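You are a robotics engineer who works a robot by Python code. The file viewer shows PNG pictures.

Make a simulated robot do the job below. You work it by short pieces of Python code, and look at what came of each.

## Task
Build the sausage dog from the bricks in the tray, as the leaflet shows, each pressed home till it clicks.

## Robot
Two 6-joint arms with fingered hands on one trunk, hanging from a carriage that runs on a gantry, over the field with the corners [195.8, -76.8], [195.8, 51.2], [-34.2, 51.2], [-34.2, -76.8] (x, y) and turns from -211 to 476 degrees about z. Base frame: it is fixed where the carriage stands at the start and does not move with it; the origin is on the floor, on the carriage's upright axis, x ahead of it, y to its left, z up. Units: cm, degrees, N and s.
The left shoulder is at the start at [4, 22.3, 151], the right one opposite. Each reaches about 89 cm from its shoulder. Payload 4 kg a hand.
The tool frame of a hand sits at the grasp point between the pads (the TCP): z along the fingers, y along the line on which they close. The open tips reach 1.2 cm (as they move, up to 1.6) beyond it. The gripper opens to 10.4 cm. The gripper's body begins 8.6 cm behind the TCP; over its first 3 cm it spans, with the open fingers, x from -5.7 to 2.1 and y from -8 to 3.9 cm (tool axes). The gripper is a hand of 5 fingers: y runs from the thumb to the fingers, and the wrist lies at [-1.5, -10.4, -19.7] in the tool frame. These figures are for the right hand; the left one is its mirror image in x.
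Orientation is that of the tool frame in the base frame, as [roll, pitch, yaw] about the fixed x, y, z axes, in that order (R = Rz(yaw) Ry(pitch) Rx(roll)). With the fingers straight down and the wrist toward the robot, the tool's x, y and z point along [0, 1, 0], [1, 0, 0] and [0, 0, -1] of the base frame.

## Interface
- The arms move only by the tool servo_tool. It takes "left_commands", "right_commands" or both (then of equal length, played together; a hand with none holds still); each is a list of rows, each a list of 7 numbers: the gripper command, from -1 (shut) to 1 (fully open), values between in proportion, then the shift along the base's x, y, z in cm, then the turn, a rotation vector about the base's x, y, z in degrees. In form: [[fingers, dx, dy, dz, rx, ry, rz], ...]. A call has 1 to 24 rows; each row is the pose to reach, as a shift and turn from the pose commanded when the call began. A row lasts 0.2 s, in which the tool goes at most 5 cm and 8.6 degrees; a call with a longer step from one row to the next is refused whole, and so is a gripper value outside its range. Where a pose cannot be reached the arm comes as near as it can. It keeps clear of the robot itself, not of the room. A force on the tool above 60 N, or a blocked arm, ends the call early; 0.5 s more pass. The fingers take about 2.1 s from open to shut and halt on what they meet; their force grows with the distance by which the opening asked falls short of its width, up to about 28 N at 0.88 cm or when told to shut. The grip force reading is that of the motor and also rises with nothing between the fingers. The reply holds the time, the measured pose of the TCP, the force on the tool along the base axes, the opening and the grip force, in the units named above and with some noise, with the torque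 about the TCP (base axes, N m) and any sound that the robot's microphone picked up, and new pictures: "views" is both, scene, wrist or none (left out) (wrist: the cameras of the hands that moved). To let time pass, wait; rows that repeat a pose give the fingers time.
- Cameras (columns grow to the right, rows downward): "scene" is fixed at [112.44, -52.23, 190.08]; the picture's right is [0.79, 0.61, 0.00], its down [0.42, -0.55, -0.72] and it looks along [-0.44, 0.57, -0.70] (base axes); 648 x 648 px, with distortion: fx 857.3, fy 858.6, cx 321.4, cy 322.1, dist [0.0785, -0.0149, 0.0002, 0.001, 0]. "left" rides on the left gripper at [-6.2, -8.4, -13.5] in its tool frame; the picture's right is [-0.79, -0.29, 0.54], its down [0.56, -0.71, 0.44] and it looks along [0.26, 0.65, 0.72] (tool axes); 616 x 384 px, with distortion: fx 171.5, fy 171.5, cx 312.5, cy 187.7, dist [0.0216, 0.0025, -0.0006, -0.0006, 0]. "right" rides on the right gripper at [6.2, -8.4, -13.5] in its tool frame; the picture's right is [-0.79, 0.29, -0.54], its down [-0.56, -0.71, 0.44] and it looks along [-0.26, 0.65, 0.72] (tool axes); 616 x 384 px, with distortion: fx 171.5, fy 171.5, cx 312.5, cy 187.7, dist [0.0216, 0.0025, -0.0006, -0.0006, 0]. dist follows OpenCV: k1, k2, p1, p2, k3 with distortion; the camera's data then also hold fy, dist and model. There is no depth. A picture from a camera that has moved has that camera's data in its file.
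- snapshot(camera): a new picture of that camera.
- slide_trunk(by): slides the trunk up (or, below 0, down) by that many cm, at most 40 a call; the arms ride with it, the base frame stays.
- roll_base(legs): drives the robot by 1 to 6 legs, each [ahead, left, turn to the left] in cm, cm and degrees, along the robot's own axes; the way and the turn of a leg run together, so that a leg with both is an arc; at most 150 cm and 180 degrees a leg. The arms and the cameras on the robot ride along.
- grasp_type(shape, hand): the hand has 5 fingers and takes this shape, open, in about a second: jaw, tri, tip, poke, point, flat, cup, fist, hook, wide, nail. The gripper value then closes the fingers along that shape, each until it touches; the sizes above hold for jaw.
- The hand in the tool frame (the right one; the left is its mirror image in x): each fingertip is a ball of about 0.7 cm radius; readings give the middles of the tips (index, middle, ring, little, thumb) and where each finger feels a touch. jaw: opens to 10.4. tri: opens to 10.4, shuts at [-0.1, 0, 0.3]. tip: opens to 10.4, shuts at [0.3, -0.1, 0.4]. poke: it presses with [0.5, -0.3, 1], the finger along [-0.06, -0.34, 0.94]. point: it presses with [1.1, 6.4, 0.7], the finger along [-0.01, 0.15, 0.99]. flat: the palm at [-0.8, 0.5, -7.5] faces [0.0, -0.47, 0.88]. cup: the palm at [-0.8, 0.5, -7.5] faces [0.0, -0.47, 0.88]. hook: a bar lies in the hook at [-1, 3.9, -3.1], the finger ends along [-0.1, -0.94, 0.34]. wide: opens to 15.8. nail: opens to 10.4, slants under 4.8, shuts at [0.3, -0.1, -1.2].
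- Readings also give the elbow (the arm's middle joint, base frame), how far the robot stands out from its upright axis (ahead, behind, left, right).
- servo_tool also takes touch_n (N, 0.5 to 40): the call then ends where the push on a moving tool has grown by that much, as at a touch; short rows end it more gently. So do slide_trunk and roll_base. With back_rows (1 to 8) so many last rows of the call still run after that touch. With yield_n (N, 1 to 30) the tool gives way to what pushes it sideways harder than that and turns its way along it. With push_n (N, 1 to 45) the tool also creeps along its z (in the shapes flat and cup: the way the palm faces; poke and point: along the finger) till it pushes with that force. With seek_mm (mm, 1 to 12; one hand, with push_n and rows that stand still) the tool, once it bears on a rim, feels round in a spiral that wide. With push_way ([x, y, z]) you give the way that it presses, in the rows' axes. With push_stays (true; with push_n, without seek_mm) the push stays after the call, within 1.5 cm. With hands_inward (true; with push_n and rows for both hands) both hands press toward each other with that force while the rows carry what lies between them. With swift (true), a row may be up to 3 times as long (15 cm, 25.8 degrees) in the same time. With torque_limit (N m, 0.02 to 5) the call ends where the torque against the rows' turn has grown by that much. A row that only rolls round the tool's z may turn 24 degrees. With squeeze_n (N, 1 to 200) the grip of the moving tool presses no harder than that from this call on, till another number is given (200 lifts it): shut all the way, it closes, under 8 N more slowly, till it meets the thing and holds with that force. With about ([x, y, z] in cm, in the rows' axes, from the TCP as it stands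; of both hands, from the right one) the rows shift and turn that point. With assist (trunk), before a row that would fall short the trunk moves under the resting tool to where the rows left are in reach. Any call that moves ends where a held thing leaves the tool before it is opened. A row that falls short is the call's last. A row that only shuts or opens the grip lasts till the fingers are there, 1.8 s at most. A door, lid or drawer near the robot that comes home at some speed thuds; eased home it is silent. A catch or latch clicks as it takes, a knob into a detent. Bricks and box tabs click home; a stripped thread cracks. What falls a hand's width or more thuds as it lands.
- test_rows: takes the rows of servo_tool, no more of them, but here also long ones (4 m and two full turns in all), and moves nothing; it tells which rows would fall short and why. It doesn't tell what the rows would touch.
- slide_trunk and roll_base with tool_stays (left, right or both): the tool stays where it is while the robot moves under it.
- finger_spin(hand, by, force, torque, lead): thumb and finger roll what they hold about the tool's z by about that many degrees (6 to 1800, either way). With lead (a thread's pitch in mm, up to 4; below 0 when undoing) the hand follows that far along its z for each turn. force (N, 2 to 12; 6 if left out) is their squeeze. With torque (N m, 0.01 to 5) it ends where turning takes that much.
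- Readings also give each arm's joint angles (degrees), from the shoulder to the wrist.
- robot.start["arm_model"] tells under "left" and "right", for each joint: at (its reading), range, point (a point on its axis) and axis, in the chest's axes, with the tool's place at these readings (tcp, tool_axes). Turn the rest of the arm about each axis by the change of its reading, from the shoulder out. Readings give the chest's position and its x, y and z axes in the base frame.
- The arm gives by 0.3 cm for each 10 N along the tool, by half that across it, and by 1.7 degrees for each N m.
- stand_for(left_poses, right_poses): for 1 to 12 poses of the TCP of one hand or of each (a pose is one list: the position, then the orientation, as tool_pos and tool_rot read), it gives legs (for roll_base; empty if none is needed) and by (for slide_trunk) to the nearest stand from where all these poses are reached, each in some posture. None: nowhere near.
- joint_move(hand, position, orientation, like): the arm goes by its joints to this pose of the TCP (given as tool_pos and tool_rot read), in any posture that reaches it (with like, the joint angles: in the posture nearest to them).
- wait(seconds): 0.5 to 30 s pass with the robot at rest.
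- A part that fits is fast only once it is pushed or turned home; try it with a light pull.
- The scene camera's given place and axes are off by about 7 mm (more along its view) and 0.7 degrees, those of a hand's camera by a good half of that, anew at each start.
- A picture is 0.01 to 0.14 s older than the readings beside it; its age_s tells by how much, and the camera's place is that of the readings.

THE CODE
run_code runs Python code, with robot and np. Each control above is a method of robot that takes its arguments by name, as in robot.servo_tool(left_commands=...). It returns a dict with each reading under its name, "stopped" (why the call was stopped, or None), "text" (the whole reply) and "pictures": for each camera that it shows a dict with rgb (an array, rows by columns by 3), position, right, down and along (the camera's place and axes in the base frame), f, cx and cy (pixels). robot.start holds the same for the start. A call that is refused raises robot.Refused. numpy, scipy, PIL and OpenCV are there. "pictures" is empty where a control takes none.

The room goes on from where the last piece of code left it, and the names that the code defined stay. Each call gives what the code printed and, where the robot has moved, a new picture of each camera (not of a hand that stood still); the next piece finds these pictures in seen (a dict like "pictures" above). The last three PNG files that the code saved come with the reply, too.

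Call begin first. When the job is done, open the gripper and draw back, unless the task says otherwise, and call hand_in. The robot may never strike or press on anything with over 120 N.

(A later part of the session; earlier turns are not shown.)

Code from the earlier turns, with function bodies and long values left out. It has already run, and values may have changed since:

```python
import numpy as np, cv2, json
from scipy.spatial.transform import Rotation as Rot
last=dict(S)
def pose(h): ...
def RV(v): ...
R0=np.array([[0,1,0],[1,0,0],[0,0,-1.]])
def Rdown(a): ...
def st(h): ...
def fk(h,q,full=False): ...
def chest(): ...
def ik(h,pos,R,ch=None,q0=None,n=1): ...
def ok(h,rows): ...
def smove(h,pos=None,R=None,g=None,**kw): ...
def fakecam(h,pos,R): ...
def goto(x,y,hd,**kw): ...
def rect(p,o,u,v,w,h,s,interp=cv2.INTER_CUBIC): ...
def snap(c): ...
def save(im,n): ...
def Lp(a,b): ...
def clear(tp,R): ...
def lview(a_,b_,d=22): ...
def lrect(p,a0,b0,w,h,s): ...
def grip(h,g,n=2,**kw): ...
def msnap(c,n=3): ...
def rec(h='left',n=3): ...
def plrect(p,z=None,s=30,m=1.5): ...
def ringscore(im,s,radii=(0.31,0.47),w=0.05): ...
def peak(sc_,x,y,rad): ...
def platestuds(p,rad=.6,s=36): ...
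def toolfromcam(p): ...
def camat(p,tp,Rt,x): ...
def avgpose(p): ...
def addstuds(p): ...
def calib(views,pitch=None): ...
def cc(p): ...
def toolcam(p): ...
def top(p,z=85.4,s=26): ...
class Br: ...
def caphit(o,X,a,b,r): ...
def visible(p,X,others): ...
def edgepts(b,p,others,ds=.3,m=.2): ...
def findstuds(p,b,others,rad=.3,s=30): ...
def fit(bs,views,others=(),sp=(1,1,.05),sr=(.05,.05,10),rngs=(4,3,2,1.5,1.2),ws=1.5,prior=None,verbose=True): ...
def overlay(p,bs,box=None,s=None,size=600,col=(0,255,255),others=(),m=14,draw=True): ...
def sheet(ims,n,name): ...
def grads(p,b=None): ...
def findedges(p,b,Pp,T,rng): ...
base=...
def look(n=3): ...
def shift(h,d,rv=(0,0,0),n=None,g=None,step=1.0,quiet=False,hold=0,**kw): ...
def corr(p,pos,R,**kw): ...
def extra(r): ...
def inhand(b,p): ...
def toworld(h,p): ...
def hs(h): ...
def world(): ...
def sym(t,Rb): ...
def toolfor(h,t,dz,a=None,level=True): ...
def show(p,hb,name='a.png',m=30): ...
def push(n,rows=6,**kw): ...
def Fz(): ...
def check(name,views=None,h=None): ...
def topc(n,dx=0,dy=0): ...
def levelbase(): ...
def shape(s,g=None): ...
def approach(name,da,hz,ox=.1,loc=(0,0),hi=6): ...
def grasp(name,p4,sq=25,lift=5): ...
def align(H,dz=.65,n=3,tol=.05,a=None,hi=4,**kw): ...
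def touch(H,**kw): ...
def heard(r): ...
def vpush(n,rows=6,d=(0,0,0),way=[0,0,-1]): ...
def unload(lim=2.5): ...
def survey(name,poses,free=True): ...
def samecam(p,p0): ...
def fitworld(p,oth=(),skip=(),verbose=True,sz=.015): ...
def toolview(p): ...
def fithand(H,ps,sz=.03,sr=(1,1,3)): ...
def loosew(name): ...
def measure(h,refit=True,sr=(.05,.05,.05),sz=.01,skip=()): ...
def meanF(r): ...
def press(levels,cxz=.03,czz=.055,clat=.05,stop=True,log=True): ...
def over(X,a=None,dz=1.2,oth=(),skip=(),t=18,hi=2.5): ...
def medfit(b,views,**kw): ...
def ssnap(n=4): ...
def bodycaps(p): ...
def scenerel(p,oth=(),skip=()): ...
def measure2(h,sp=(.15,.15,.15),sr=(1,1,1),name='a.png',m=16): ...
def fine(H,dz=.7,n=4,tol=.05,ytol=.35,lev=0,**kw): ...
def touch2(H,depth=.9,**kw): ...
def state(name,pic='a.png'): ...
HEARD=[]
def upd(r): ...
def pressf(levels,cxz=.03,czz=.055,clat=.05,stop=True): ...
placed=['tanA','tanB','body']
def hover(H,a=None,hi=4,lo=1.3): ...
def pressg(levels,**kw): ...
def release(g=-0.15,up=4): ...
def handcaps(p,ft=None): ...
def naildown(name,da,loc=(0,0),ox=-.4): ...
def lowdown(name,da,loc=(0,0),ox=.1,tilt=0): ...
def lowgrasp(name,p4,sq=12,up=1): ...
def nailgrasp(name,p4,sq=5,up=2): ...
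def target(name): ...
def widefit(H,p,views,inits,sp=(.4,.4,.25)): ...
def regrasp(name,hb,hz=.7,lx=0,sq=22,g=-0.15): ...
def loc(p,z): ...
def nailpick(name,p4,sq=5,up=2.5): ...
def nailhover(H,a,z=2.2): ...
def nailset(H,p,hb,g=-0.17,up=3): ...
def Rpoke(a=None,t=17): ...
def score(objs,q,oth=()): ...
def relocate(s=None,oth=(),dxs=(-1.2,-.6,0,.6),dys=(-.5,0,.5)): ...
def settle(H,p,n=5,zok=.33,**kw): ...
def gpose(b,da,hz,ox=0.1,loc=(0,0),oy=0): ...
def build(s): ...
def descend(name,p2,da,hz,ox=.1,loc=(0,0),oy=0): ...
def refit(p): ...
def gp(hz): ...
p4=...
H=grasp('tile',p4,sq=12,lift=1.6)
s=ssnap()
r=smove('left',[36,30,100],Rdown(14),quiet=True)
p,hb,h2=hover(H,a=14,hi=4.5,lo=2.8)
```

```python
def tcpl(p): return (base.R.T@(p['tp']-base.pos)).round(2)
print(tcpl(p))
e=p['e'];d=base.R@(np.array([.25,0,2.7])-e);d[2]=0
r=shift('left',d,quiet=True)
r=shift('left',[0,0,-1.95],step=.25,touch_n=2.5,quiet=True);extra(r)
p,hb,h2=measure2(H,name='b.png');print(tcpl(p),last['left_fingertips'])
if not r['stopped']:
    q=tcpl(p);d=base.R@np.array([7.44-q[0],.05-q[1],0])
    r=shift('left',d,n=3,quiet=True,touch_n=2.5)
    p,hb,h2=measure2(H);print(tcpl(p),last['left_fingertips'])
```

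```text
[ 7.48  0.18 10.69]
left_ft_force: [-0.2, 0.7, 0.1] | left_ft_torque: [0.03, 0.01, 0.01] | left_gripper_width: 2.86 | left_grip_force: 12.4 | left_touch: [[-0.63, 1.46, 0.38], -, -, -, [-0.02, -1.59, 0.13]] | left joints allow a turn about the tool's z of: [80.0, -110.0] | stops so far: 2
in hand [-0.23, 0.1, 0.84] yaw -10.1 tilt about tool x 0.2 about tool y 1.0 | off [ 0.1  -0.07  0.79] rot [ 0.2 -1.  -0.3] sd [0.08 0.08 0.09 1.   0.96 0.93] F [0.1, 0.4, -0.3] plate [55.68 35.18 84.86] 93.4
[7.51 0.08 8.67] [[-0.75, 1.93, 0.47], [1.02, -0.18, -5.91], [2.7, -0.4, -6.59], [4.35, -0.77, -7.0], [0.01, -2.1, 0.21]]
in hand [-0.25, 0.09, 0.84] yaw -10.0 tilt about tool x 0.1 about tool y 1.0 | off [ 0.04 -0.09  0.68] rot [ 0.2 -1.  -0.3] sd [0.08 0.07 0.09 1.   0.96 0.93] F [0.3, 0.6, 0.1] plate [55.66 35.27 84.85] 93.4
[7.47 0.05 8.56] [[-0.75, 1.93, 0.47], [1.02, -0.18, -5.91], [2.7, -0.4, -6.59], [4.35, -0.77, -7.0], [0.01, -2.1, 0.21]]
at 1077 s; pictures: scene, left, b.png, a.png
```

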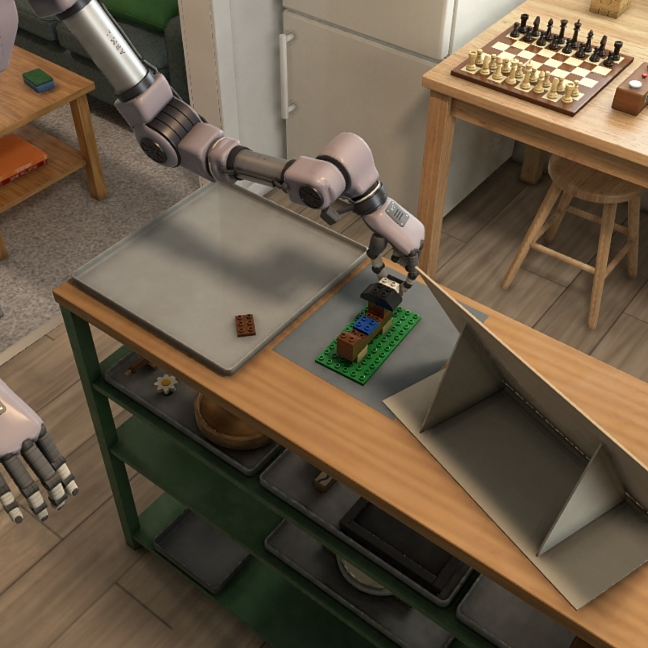

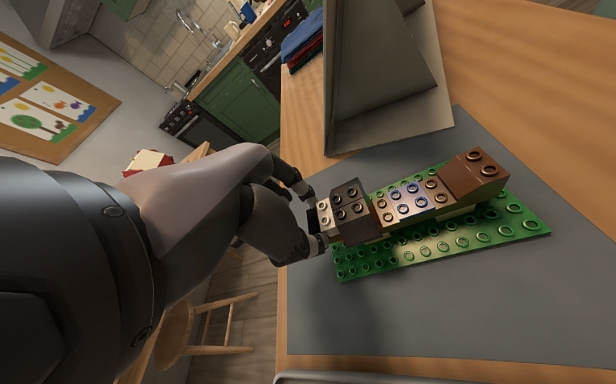

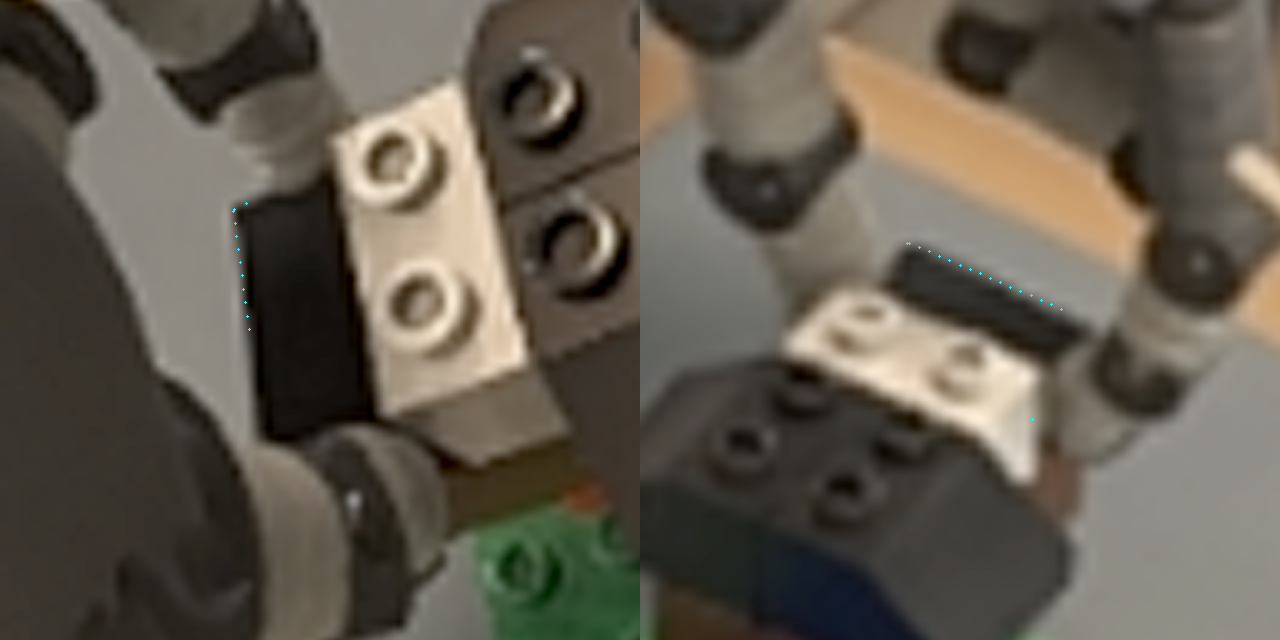

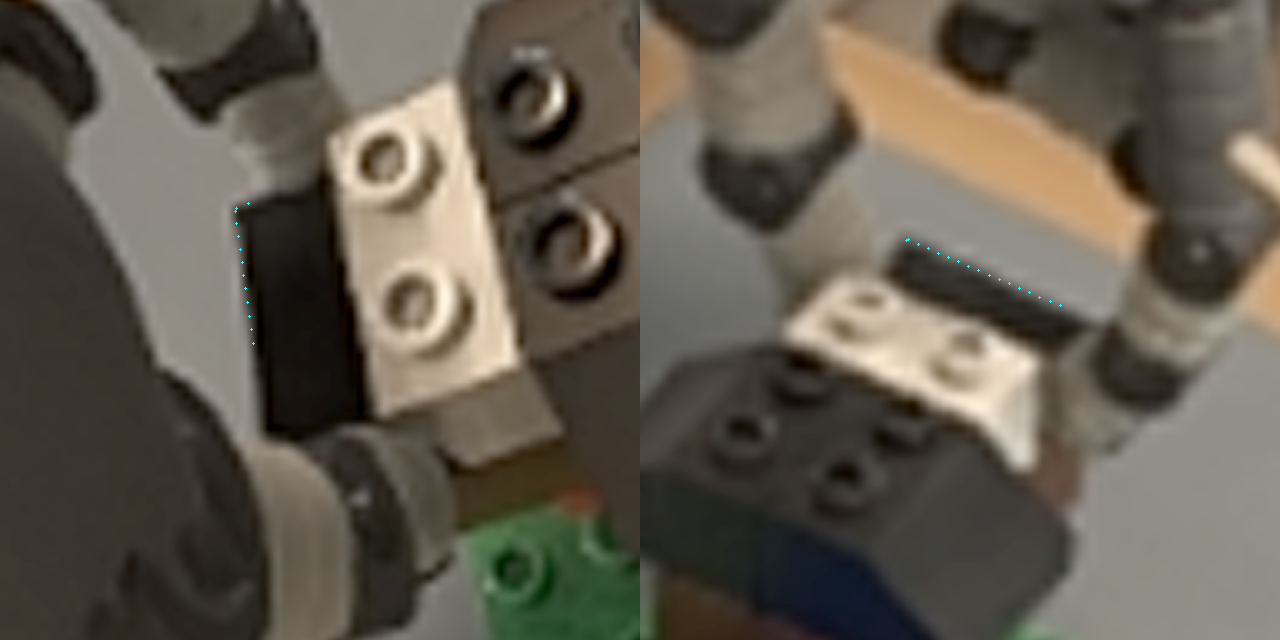

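```python
r=shift('left',base.R@np.array([-.02,.04,0]),quiet=True)
p,hb,h2=touch2(H,depth=.8);print(tcpl(p),last['left_fingertips'])
```

```text
[] [[-0.59, 1.46, 0.44], None, None, None, [-0.14, -1.61, 0.25]]
in hand [-0.24, 0.09, 0.82] yaw -10.0 tilt about tool x 0.1 about tool y 1.0 | off [ 0.05 -0.06  0.16] rot [ 0.2 -1.  -0.1] sd [0.08 0.07 0.09 1.   0.95 0.93] F [-1.0, -0.9, 1.1] plate [55.57 35.28 84.85] 93.3
[7.47 0.06 8.02] [[-0.75, 1.93, 0.47], [1.02, -0.18, -5.91], [2.7, -0.4, -6.59], [4.35, -0.77, -7.0], [0.06, -2.14, 0.25]]
at 1081 s; pictures: scene, left, a.png
```

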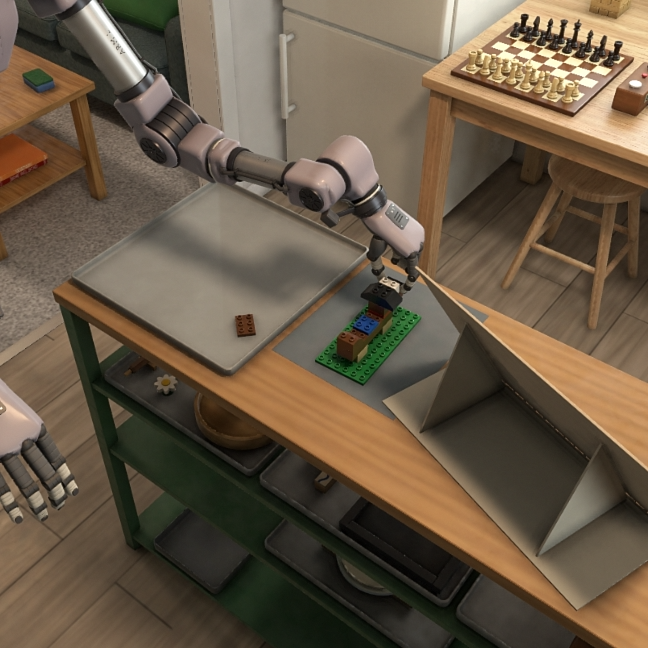

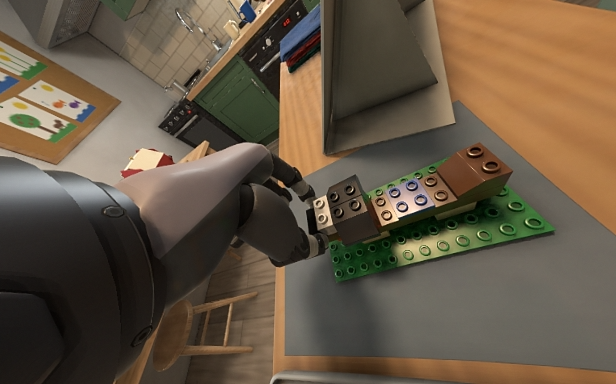

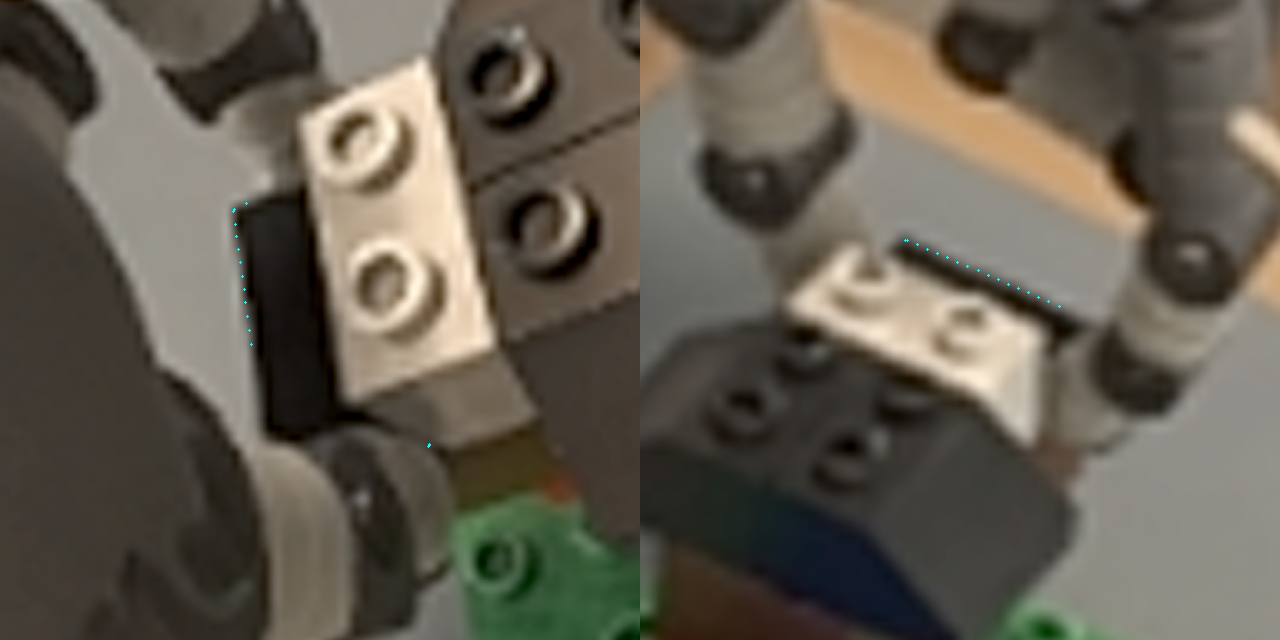

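```python
c=pressg([3,4.5,5.5,6.5,7],cxz=.02);print(c,HEARD[-2:])
p,hb,h2=measure2(H);print(tcpl(p),last['left_fingertips'],last.get('left_touch'))
```

```text
3 pos [55.06, 42.67, 92.93] F [1.  0.5 1.8] T [0.02, 0.0, 0.0] w 2.82 []
4.5 pos [54.98, 42.7, 92.78] F [1.3 0.6 3.2] T [0.0, -0.01, 0.04] w 2.82 []
5.5 pos [55.02, 42.65, 92.65] F [-1.3 -0.8  4.7] T [0.0, -0.05, 0.05] w 2.82 []
6.5 pos [55.0, 42.65, 92.6] F [ 0.5 -0.3  5. ] T [-0.01, -0.03, 0.05] w 2.82 []
7 pos [55.02, 42.58, 92.61] F [-0.6  0.3  6.4] T [-0.04, -0.05, 0.05] w 2.8 []
False [(965.7, 'heard: click'), (1010.4, 'heard: click')]
in hand [-0.15, 0.11, 0.66] yaw -10.2 tilt about tool x 0.3 about tool y 1.1 | off [ 0.11 -0.07 -0.1 ] rot [ 0.1 -1.  -0.4] sd [0.08 0.07 0.09 1.   0.95 0.93] F [-0.8, 0.8, 5.7] plate [55.52 35.23 84.89] 93.4
[7.43 0.07 7.61] [[-0.75, 1.93, 0.47], [1.02, -0.18, -5.91], [2.7, -0.4, -6.59], [4.35, -0.77, -7.0], [0.15, -2.08, 0.21]] [[-0.65, 1.48, 0.37], None, None, None, [0.05, -1.57, 0.25]]
at 1090 s; pictures: scene, left, a.png
```

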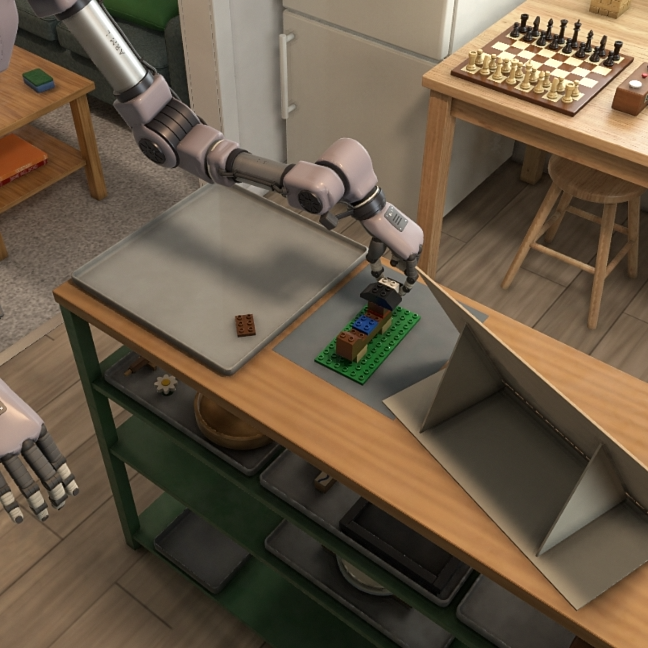

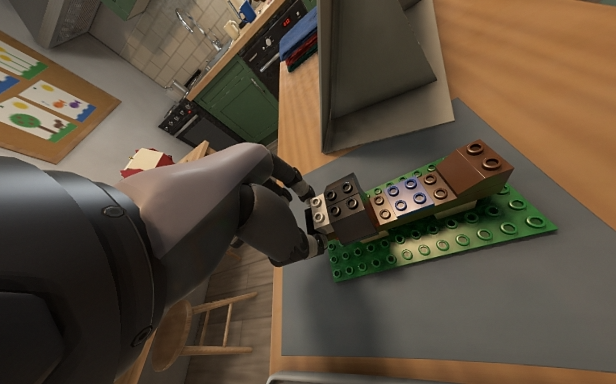

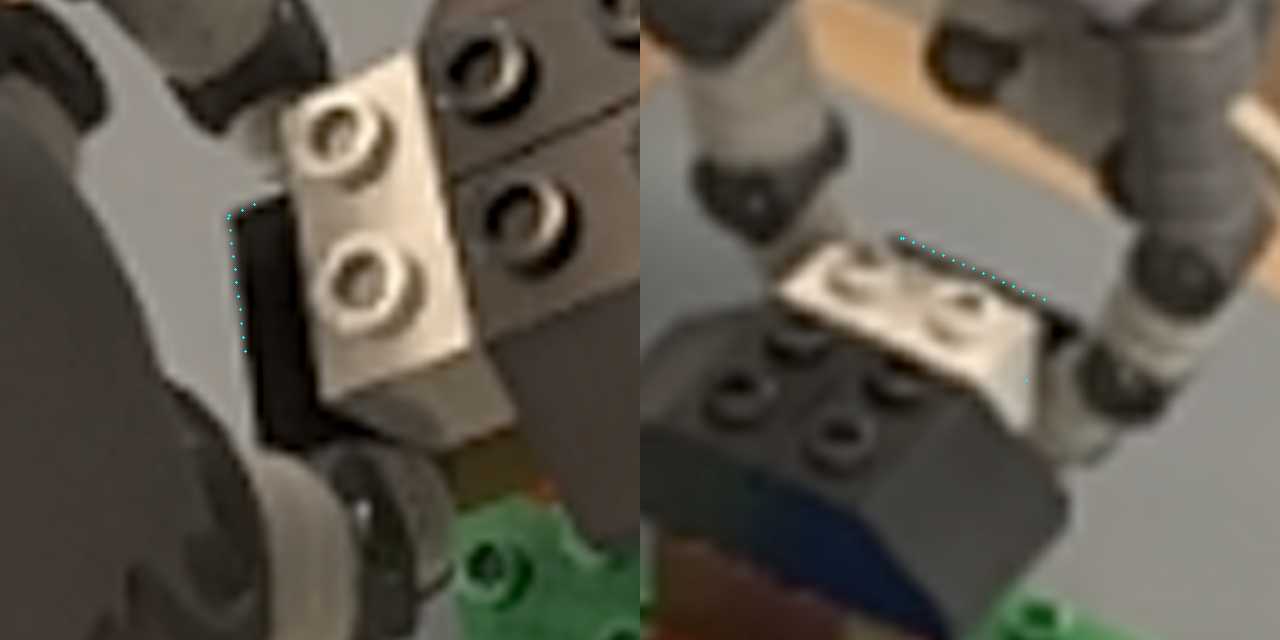

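```python
release(-.27,up=5);print(HEARD[-2:])
p,hb=state('tile','b.png')
r=smove('left',pose('left')[0]+[0,2,1],Rdown(-60),quiet=True)
pos=target('tile').pos+[1.5,2.5,4.5]
r=smove('left',pos,Rdown(-60),quiet=True)
p=look(4);t=target('tile');fitworld(p,[t]);t=target('tile')
sheet([overlay(p,t,others=world(),m=26),overlay(p,t,m=26,draw=False)],2,'a.png')
```

```text
[(965.7, 'heard: click'), (1010.4, 'heard: click')]
tile off [ 0.   -0.01  0.02] rot [1.8 0.5 0.3] sd [0.03 0.04 0.06 2.74 1.64 1.02] plate [55.5  35.24 84.87] 93.3
base [55.49, 35.28, 84.84] [0.0, 0.0, 93.5] n 676 med 0.21 sd [0.01, 0.01, 0.01, 0.04, 0.05, 0.06]
at 1100 s; pictures: scene, left, b.png, a.png
```

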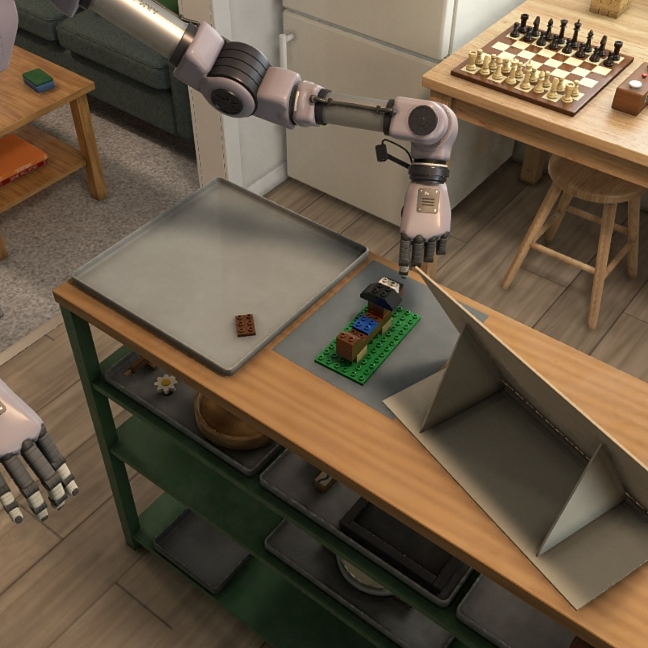

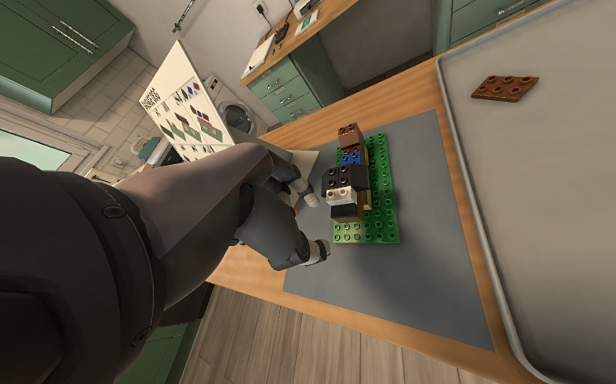

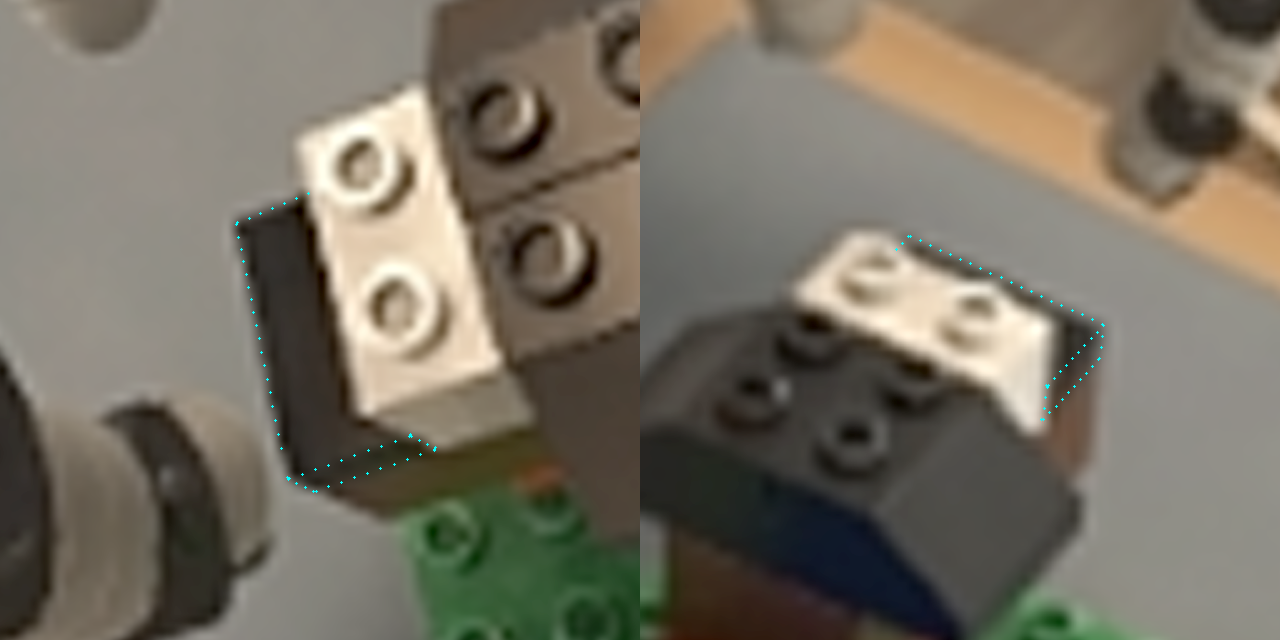

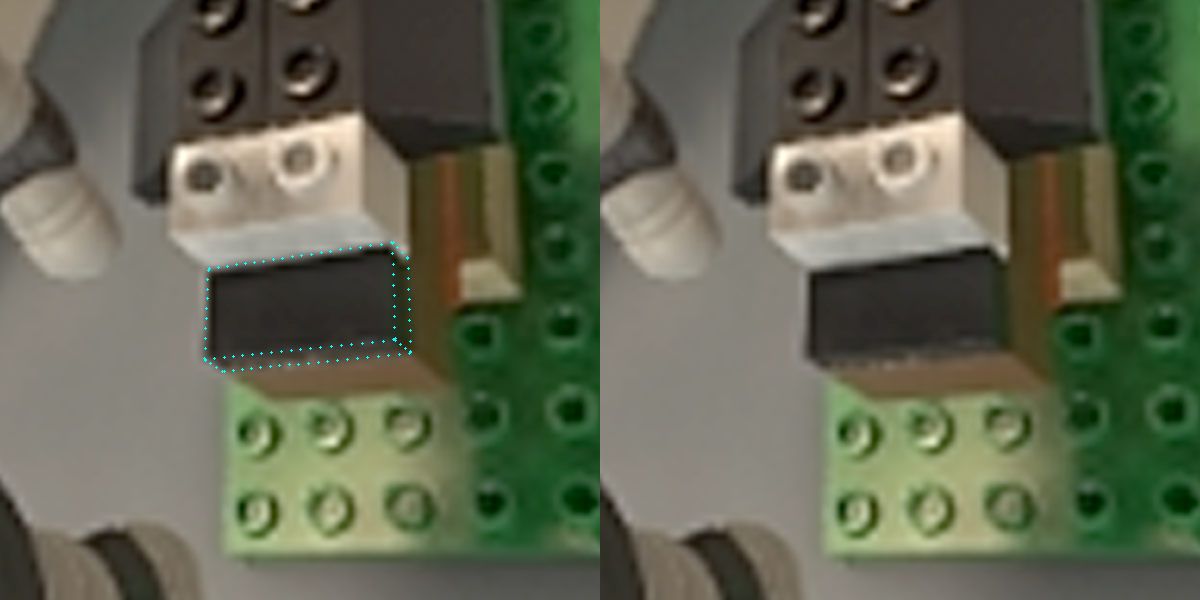

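```python
r=shift('left',[0,0,4],quiet=True)
r=smove('left',pose('left')[0]+[-1.5,-1,0],Rdown(3),quiet=True)
shape('poke')
p=over(topc('tile',0,-.17),oth=[target('tile')],t=17,dz=2.2,hi=1.5)
p=look();s=ssnap();t=target('tile');sheet([overlay(p,t,m=26,draw=False),overlay(s,t,m=26,draw=False)],2,'a.png')
```

```text
base [55.58, 35.24, 84.86] [-0.0, 0.0, 93.2] n 753 med 0.29 sd [0.01, 0.01, 0.01, 0.04, 0.04, 0.05]
left to go [ 0.09 -0.01  0.01]
stopped in row 13 (left hand): the force on the tool changed by as much as was asked; the commanded pose now lies on the row's line, as far along as the tool got []
tip bottom rel [0.   0.13 0.23] [[-0.49, -0.43, 0.91], None, None, None, None]
at 1112 s; pictures: scene, left, a.png
```

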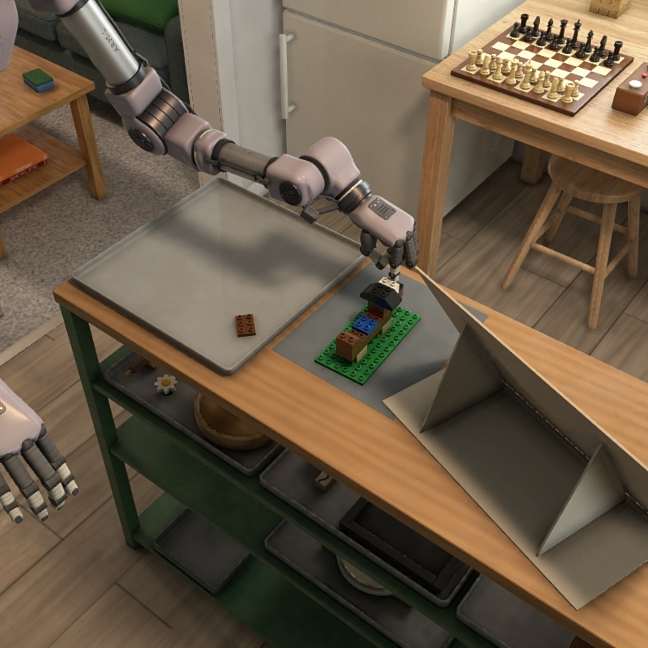

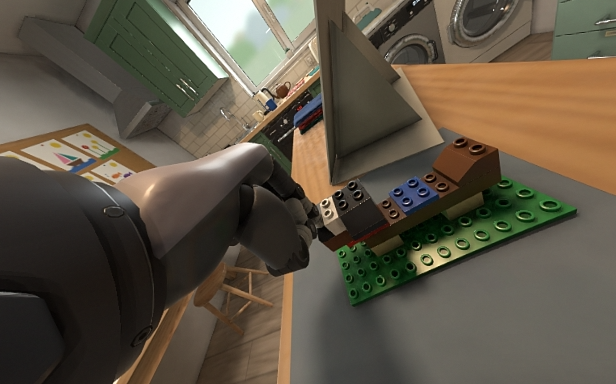

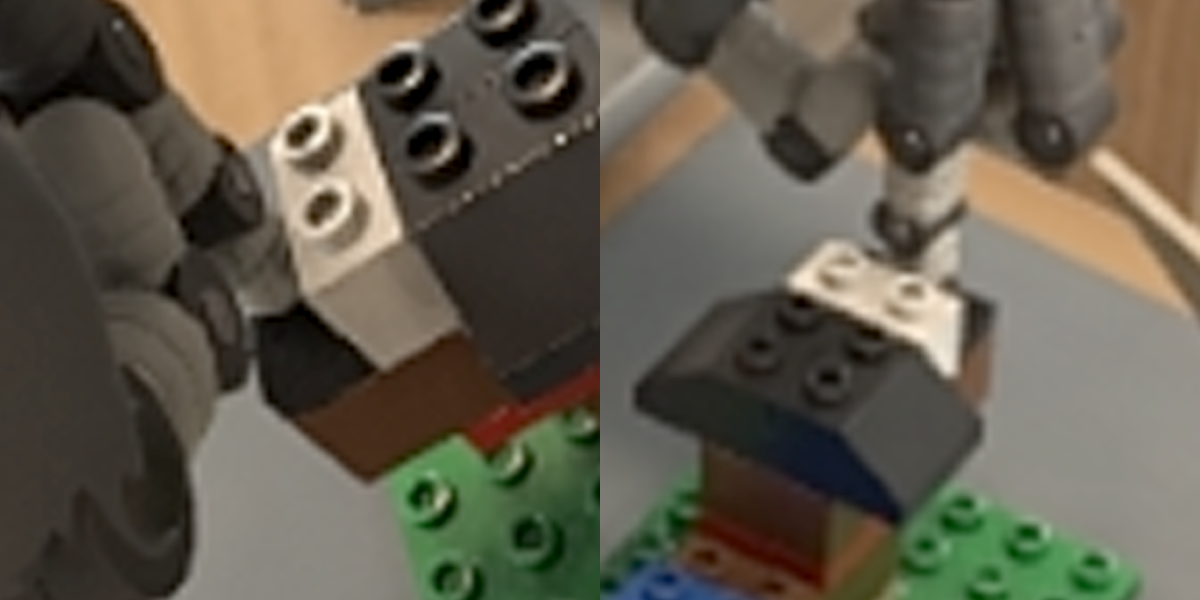

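```python
r=pressf([3,4.5,5.5,6.5,7.3],cxz=.018);print(HEARD[-2:])
p=look();s=ssnap();t=target('tile');sheet([overlay(p,t,m=36,draw=False),overlay(s,t,m=36,draw=False)],2,'a.png')
```

```text
3 tip [55.51 42.52 93.39] [-0.54, 0.21, 0.37] F [ 0.5 -0.8  3.5]
4.5 tip [55.03 42.45 93.26] [-0.5, -0.24, 0.21] F [0.3 0.4 2.3]
5.5 tip [55.46 42.42 93.4 ] [-0.55, 0.16, 0.33] F [-2.  -0.1  6.2]
6.5 tip [55.31 42.52 93.35] [-0.45, -0.11, 0.25] F [1.4 0.7 4.7]
>>> 1121.8 heard: pop, click
7.3 tip [54.71 42.49 93.42] [-0.45, -0.68, -0.05] F [ 1.  -0.6  6.4]
[(1010.4, 'heard: click'), (1121.8, 'heard: pop, click')]
at 1122 s; pictures: scene, a.png
```

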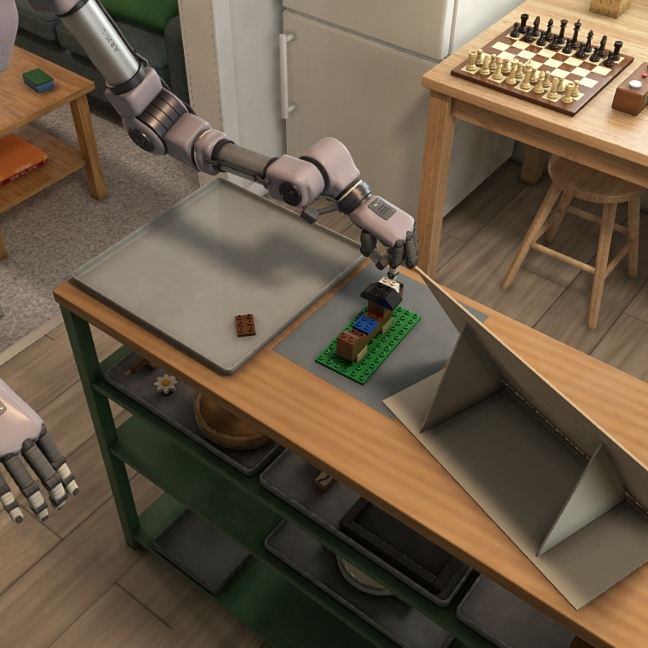

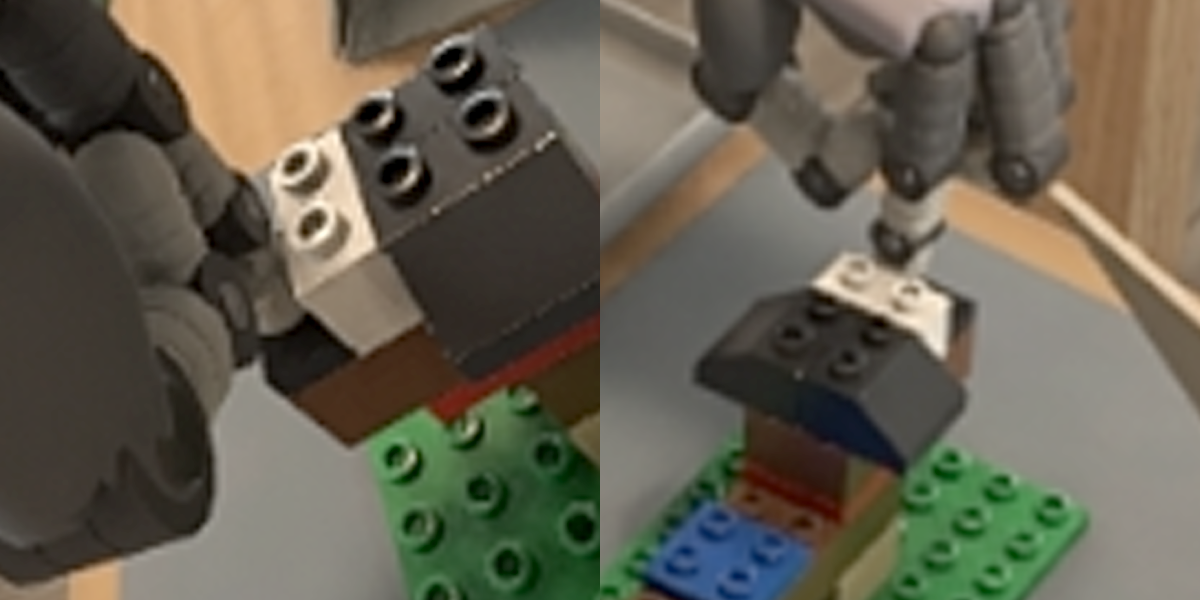

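```python
print(r['text'])
r=shift('left',[0,0,1.2],step=.2,quiet=True);print(heard(r),r.get('left_touch'))
r=shift('left',[0,0.5,4],quiet=True);print(heard(r),HEARD[-3:])
relocate()
placed.append('tile') if 'tile' not in placed else None
ims=[]
for nm in ['tile','white','head','red','ear1','ear2','body']:
    p,hb=state(nm,None)
s=ssnap()
sheet([overlay(p,world(),m=4,size=800,draw=False),overlay(s,world(),m=4,size=800,draw=False)],2,'a.png')
```

```text
t: 1121.8
left_tool_pos: [55.35, 42.98, 93.58]
left_tool_rot: [162.4, 0.1, 93.1]
left_ft_force: [0.9, -1.1, 5.8]
left_mean force: [1.04, -0.6, 6.38]
left_ft_torque: [-0.06, -0.02, 0.0]
left_gripper_width: 0.01
left_grip_force: 0.0
left_shape: poke
left_fingertips: [[-0.45, -0.68, -0.05], [1.04, -0.42, -4.67], [2.64, -0.71, -5.5], [4.17, -0.95, -6.13], [-0.63, -0.24, -4.07]]
left_touch: [[-0.93, -0.66, 0.83], -, -, -, -]
left_joint angles: [7.9, 19.2, 0.0, 85.8, 17.1, -39.5, 2.5]
left_elbow: [8.38, 35.66, 109.68]
right_tool_pos: [49.22, -24.97, 108.16]
right_tool_rot: [180.0, 0.2, 90.3]
right_ft_force: [0.2, 0.2, 0.1]
right_mean force: [-0.22, -0.05, 0.02]
right_ft_torque: [0.02, -0.01, 0.02]
right_gripper_width: 10.37
right_grip_force: 0.0
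right_shape: jaw
right_fingertips: [[1.1, 5.78, 0.31], [-0.98, 5.89, 0.36], [-3.14, 5.87, -0.09], [-5.49, 5.47, -1.74], [0.1, -5.88, 0.17]]
right_joint angles: [16.7, 0.0, 0.0, 115.5, -0.1, -95.3, -0.3]
right_elbow: [14.08, -20.36, 109.19]
left joints allow a turn about the tool's z of: [120.0, -170.0]
trunk travel left (down, up): [-66.8, 13.2]
robot x, y, heading: [-2.89, 1.98, 0.0]
stands out: [61.6, 9.4, 47.1, 33.3]
chest position: [-2.88, 1.92, 141.45]
chest axes: [[1.0, 0.0021, 0.0006], [-0.0021, 1.0, 0.0002], [-0.0006, -0.0002, 1.0]]
heard: pop, click
stops so far: 2
[] None
[] [(965.7, 'heard: click'), (1010.4, 'heard: click'), (1121.8, 'heard: pop, click')]
relocated 0.47 base [55.53, 35.33, 84.83] [0.0, 0.0, 93.5] [np.float64(0.21), np.float64(0.21), np.float64(0.23), np.float64(0.23), np.float64(0.23), np.float64(0.26), np.float64(0.28), np.float64(0.32), np.float64(0.47), np.float64(0.47), np.float64(0.47), np.float64(0.47)]
tile off [ 0.01 -0.02 -0.04] rot [-0.3  1.3  0. ] sd [0.03 0.03 0.04 2.52 1.22 0.93] plate [55.57 35.26 84.88] 93.3
white off [ 0.12 -0.02 -0.05] rot [ 0.6 -1.7 -0.2] sd [0.03 0.04 0.03 1.3  0.97 0.72] plate [55.58 35.25 84.87] 93.3
head off [0.   0.   0.04] rot [0.1 0.7 0. ] sd [0.03 0.02 0.03 0.52 0.84 0.35] plate [55.57 35.26 84.88] 93.3
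red off [ 0.02 -0.01 -0.06] rot [-0.6 -2.   0.2] sd [0.05 0.03 0.06 1.58 2.12 0.94] plate [55.57 35.26 84.88] 93.3
ear1 off [0.   0.01 0.01] rot [-0.   0.4  0.6] sd [0.02 0.02 0.02 0.63 0.87 0.51] plate [55.57 35.26 84.88] 93.3
ear2 off [ 0.02 -0.05  0.03] rot [-3.1  0.5  0. ] sd [0.02 0.02 0.02 0.62 0.65 0.55] plate [55.57 35.26 84.87] 93.3
body off [-0.03 -0.01 -0.02] rot [0.  0.1 0.1] sd [0.01 0.02 0.02 0.28 0.44 0.14] plate [55.57 35.26 84.88] 93.3
at 1129 s; pictures: scene, left, a.png
```

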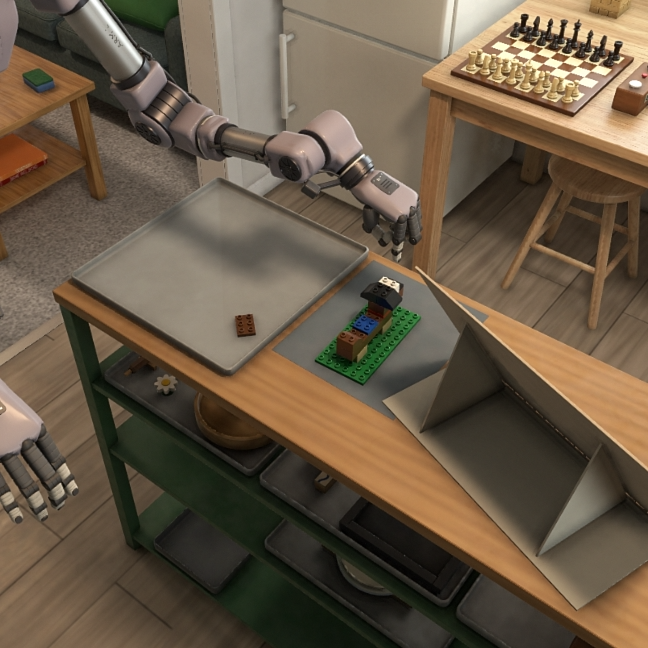

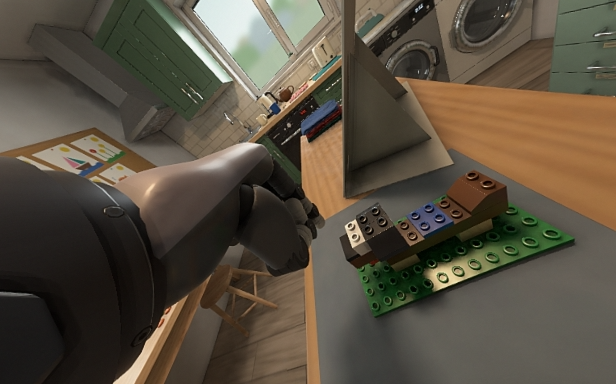

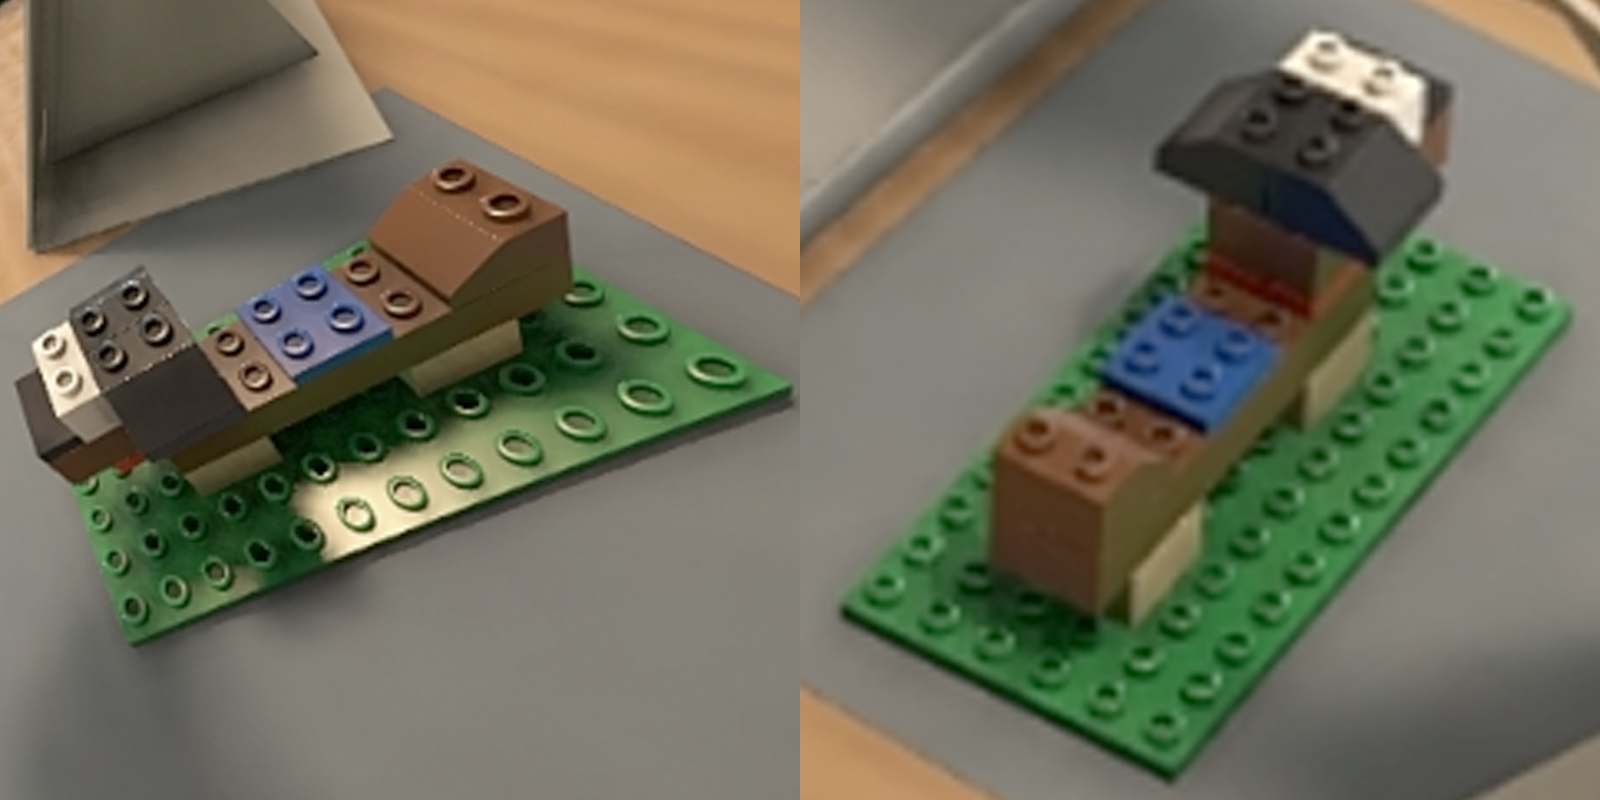

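```python
for j in robot.start['arm_model']['left']['joints'] if 'joints' in robot.start['arm_model']['left'] else [robot.start['arm_model']['left']]: print(j)
r=shift('left',[0,0,2],quiet=True)
r=smove('left',pose('left')[0],Rdown(18),quiet=True)
shape('tip');r=grip('left',-1,2,squeeze_n=200);print(last['left_fingertips'],last['left_gripper_width'],last['left_grip_force'])
p=look();save(cv2.resize(p['rgb'][150:290,240:380],(700,700),interpolation=cv2.INTER_CUBIC),'a.png')
```

```text
{'at': [-17.87, 51.74, 0.0, 117.22, 33.18, -55.65, 25.79], 'range': [[-66.0, 170.0], [-23.0, 147.0], [0.0, 0.0], [2.0, 144.0], [-164.0, 164.0], [-115.0, 115.0], [-172.0, 172.0]], 'point': [[4.0, 15.23, 0.0], [4.0, 22.3, 0.0], [2.04, 30.41, -6.08], [0.34, 49.32, -21.21], [10.37, 47.88, -23.25], [32.15, 45.98, -21.68], [35.46, 45.98, -26.08]], 'axis': [[0.0, -1.0, 0.0], [0.9518, 0.0, -0.3068], [0.0, 0.0, 0.0], [-0.2409, -0.6193, -0.7473], [-0.9333, 0.3591, 0.0033], [-0.3474, -0.9004, -0.2618], [-0.6018, 0.0, 0.7987]], 'slides': [False, False, False, False, False, False, False], 'tcp': [42.59, 44.48, -41.41], 'tool_axes': [[-0.0001, 1.0, -0.0001], [1.0, 0.0001, 0.0], [0.0, -0.0001, -1.0]]}
[[-0.93, 3.92, 0.55], [1.04, -0.42, -4.67], [2.64, -0.71, -5.5], [4.24, -0.91, -6.22], [0.04, -1.66, 0.33]] 4.39 0.1
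at 1139 s; pictures: scene, left, a.png
```

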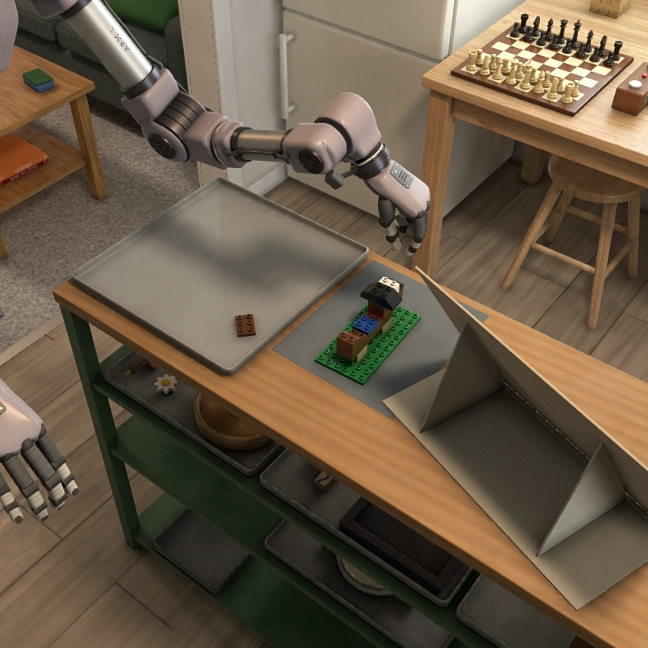

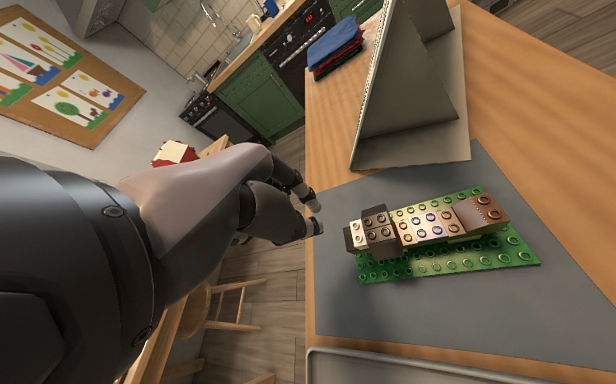

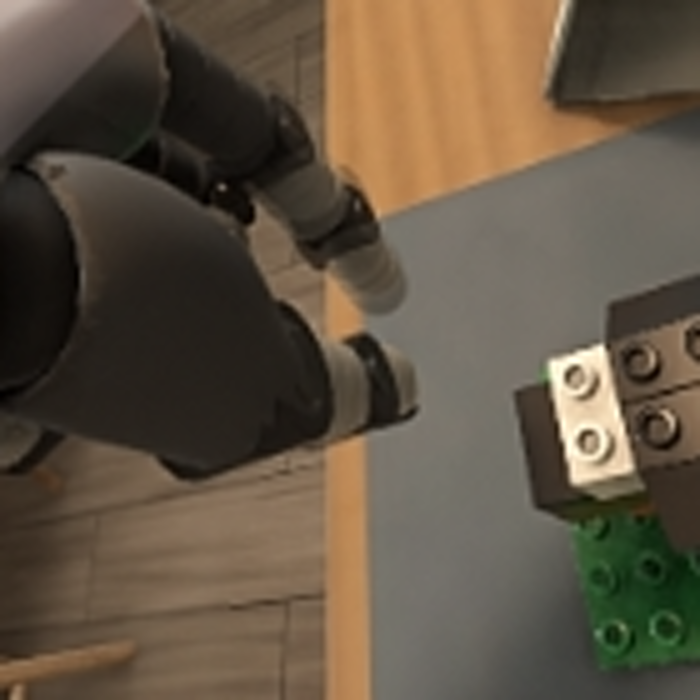

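```python
_msnap=msnap
def msnap(c,n=3):
    rs=[robot.snapshot(camera=c) for i in range(n)]
    for r in rs:
        for l in r.get('text','').split('\n'):
            if l.startswith('heard'): HEARD.append((r.get('t'),l));print('>>> (snap)',l)
    ps=[r['pictures'][c] for r in rs];p=dict(ps[0])
    p['rgb']=np.mean([q['rgb'] for q in ps],0).round().astype(np.uint8)
    for k in('position','right','down','along'): p[k]=np.mean([q[k] for q in ps],0)
    p['raw']=[(q['position'],q['along']) for q in ps];p['r']=rs[0]
    return p
print(robot.snapshot(camera='scene')['text'])
r=grip('left',-1,6);r=upd(robot.wait(seconds=1));print(last['left_fingertips'],last['left_gripper_width'],last['left_grip_force'],r.get('left_touch'))
p=look();save(cv2.resize(p['rgb'][150:290,240:380],(700,700),interpolation=cv2.INTER_CUBIC),'a.png')
```

```text
taken
[[-0.38, -1.28, -0.45], [0.96, 0.16, -5.26], [2.65, -0.34, -6.58], [4.26, -0.73, -7.07], [0.4, 1.26, -0.53]] 0.0 28.4 None
at 1142 s; pictures: scene, left, a.png
```

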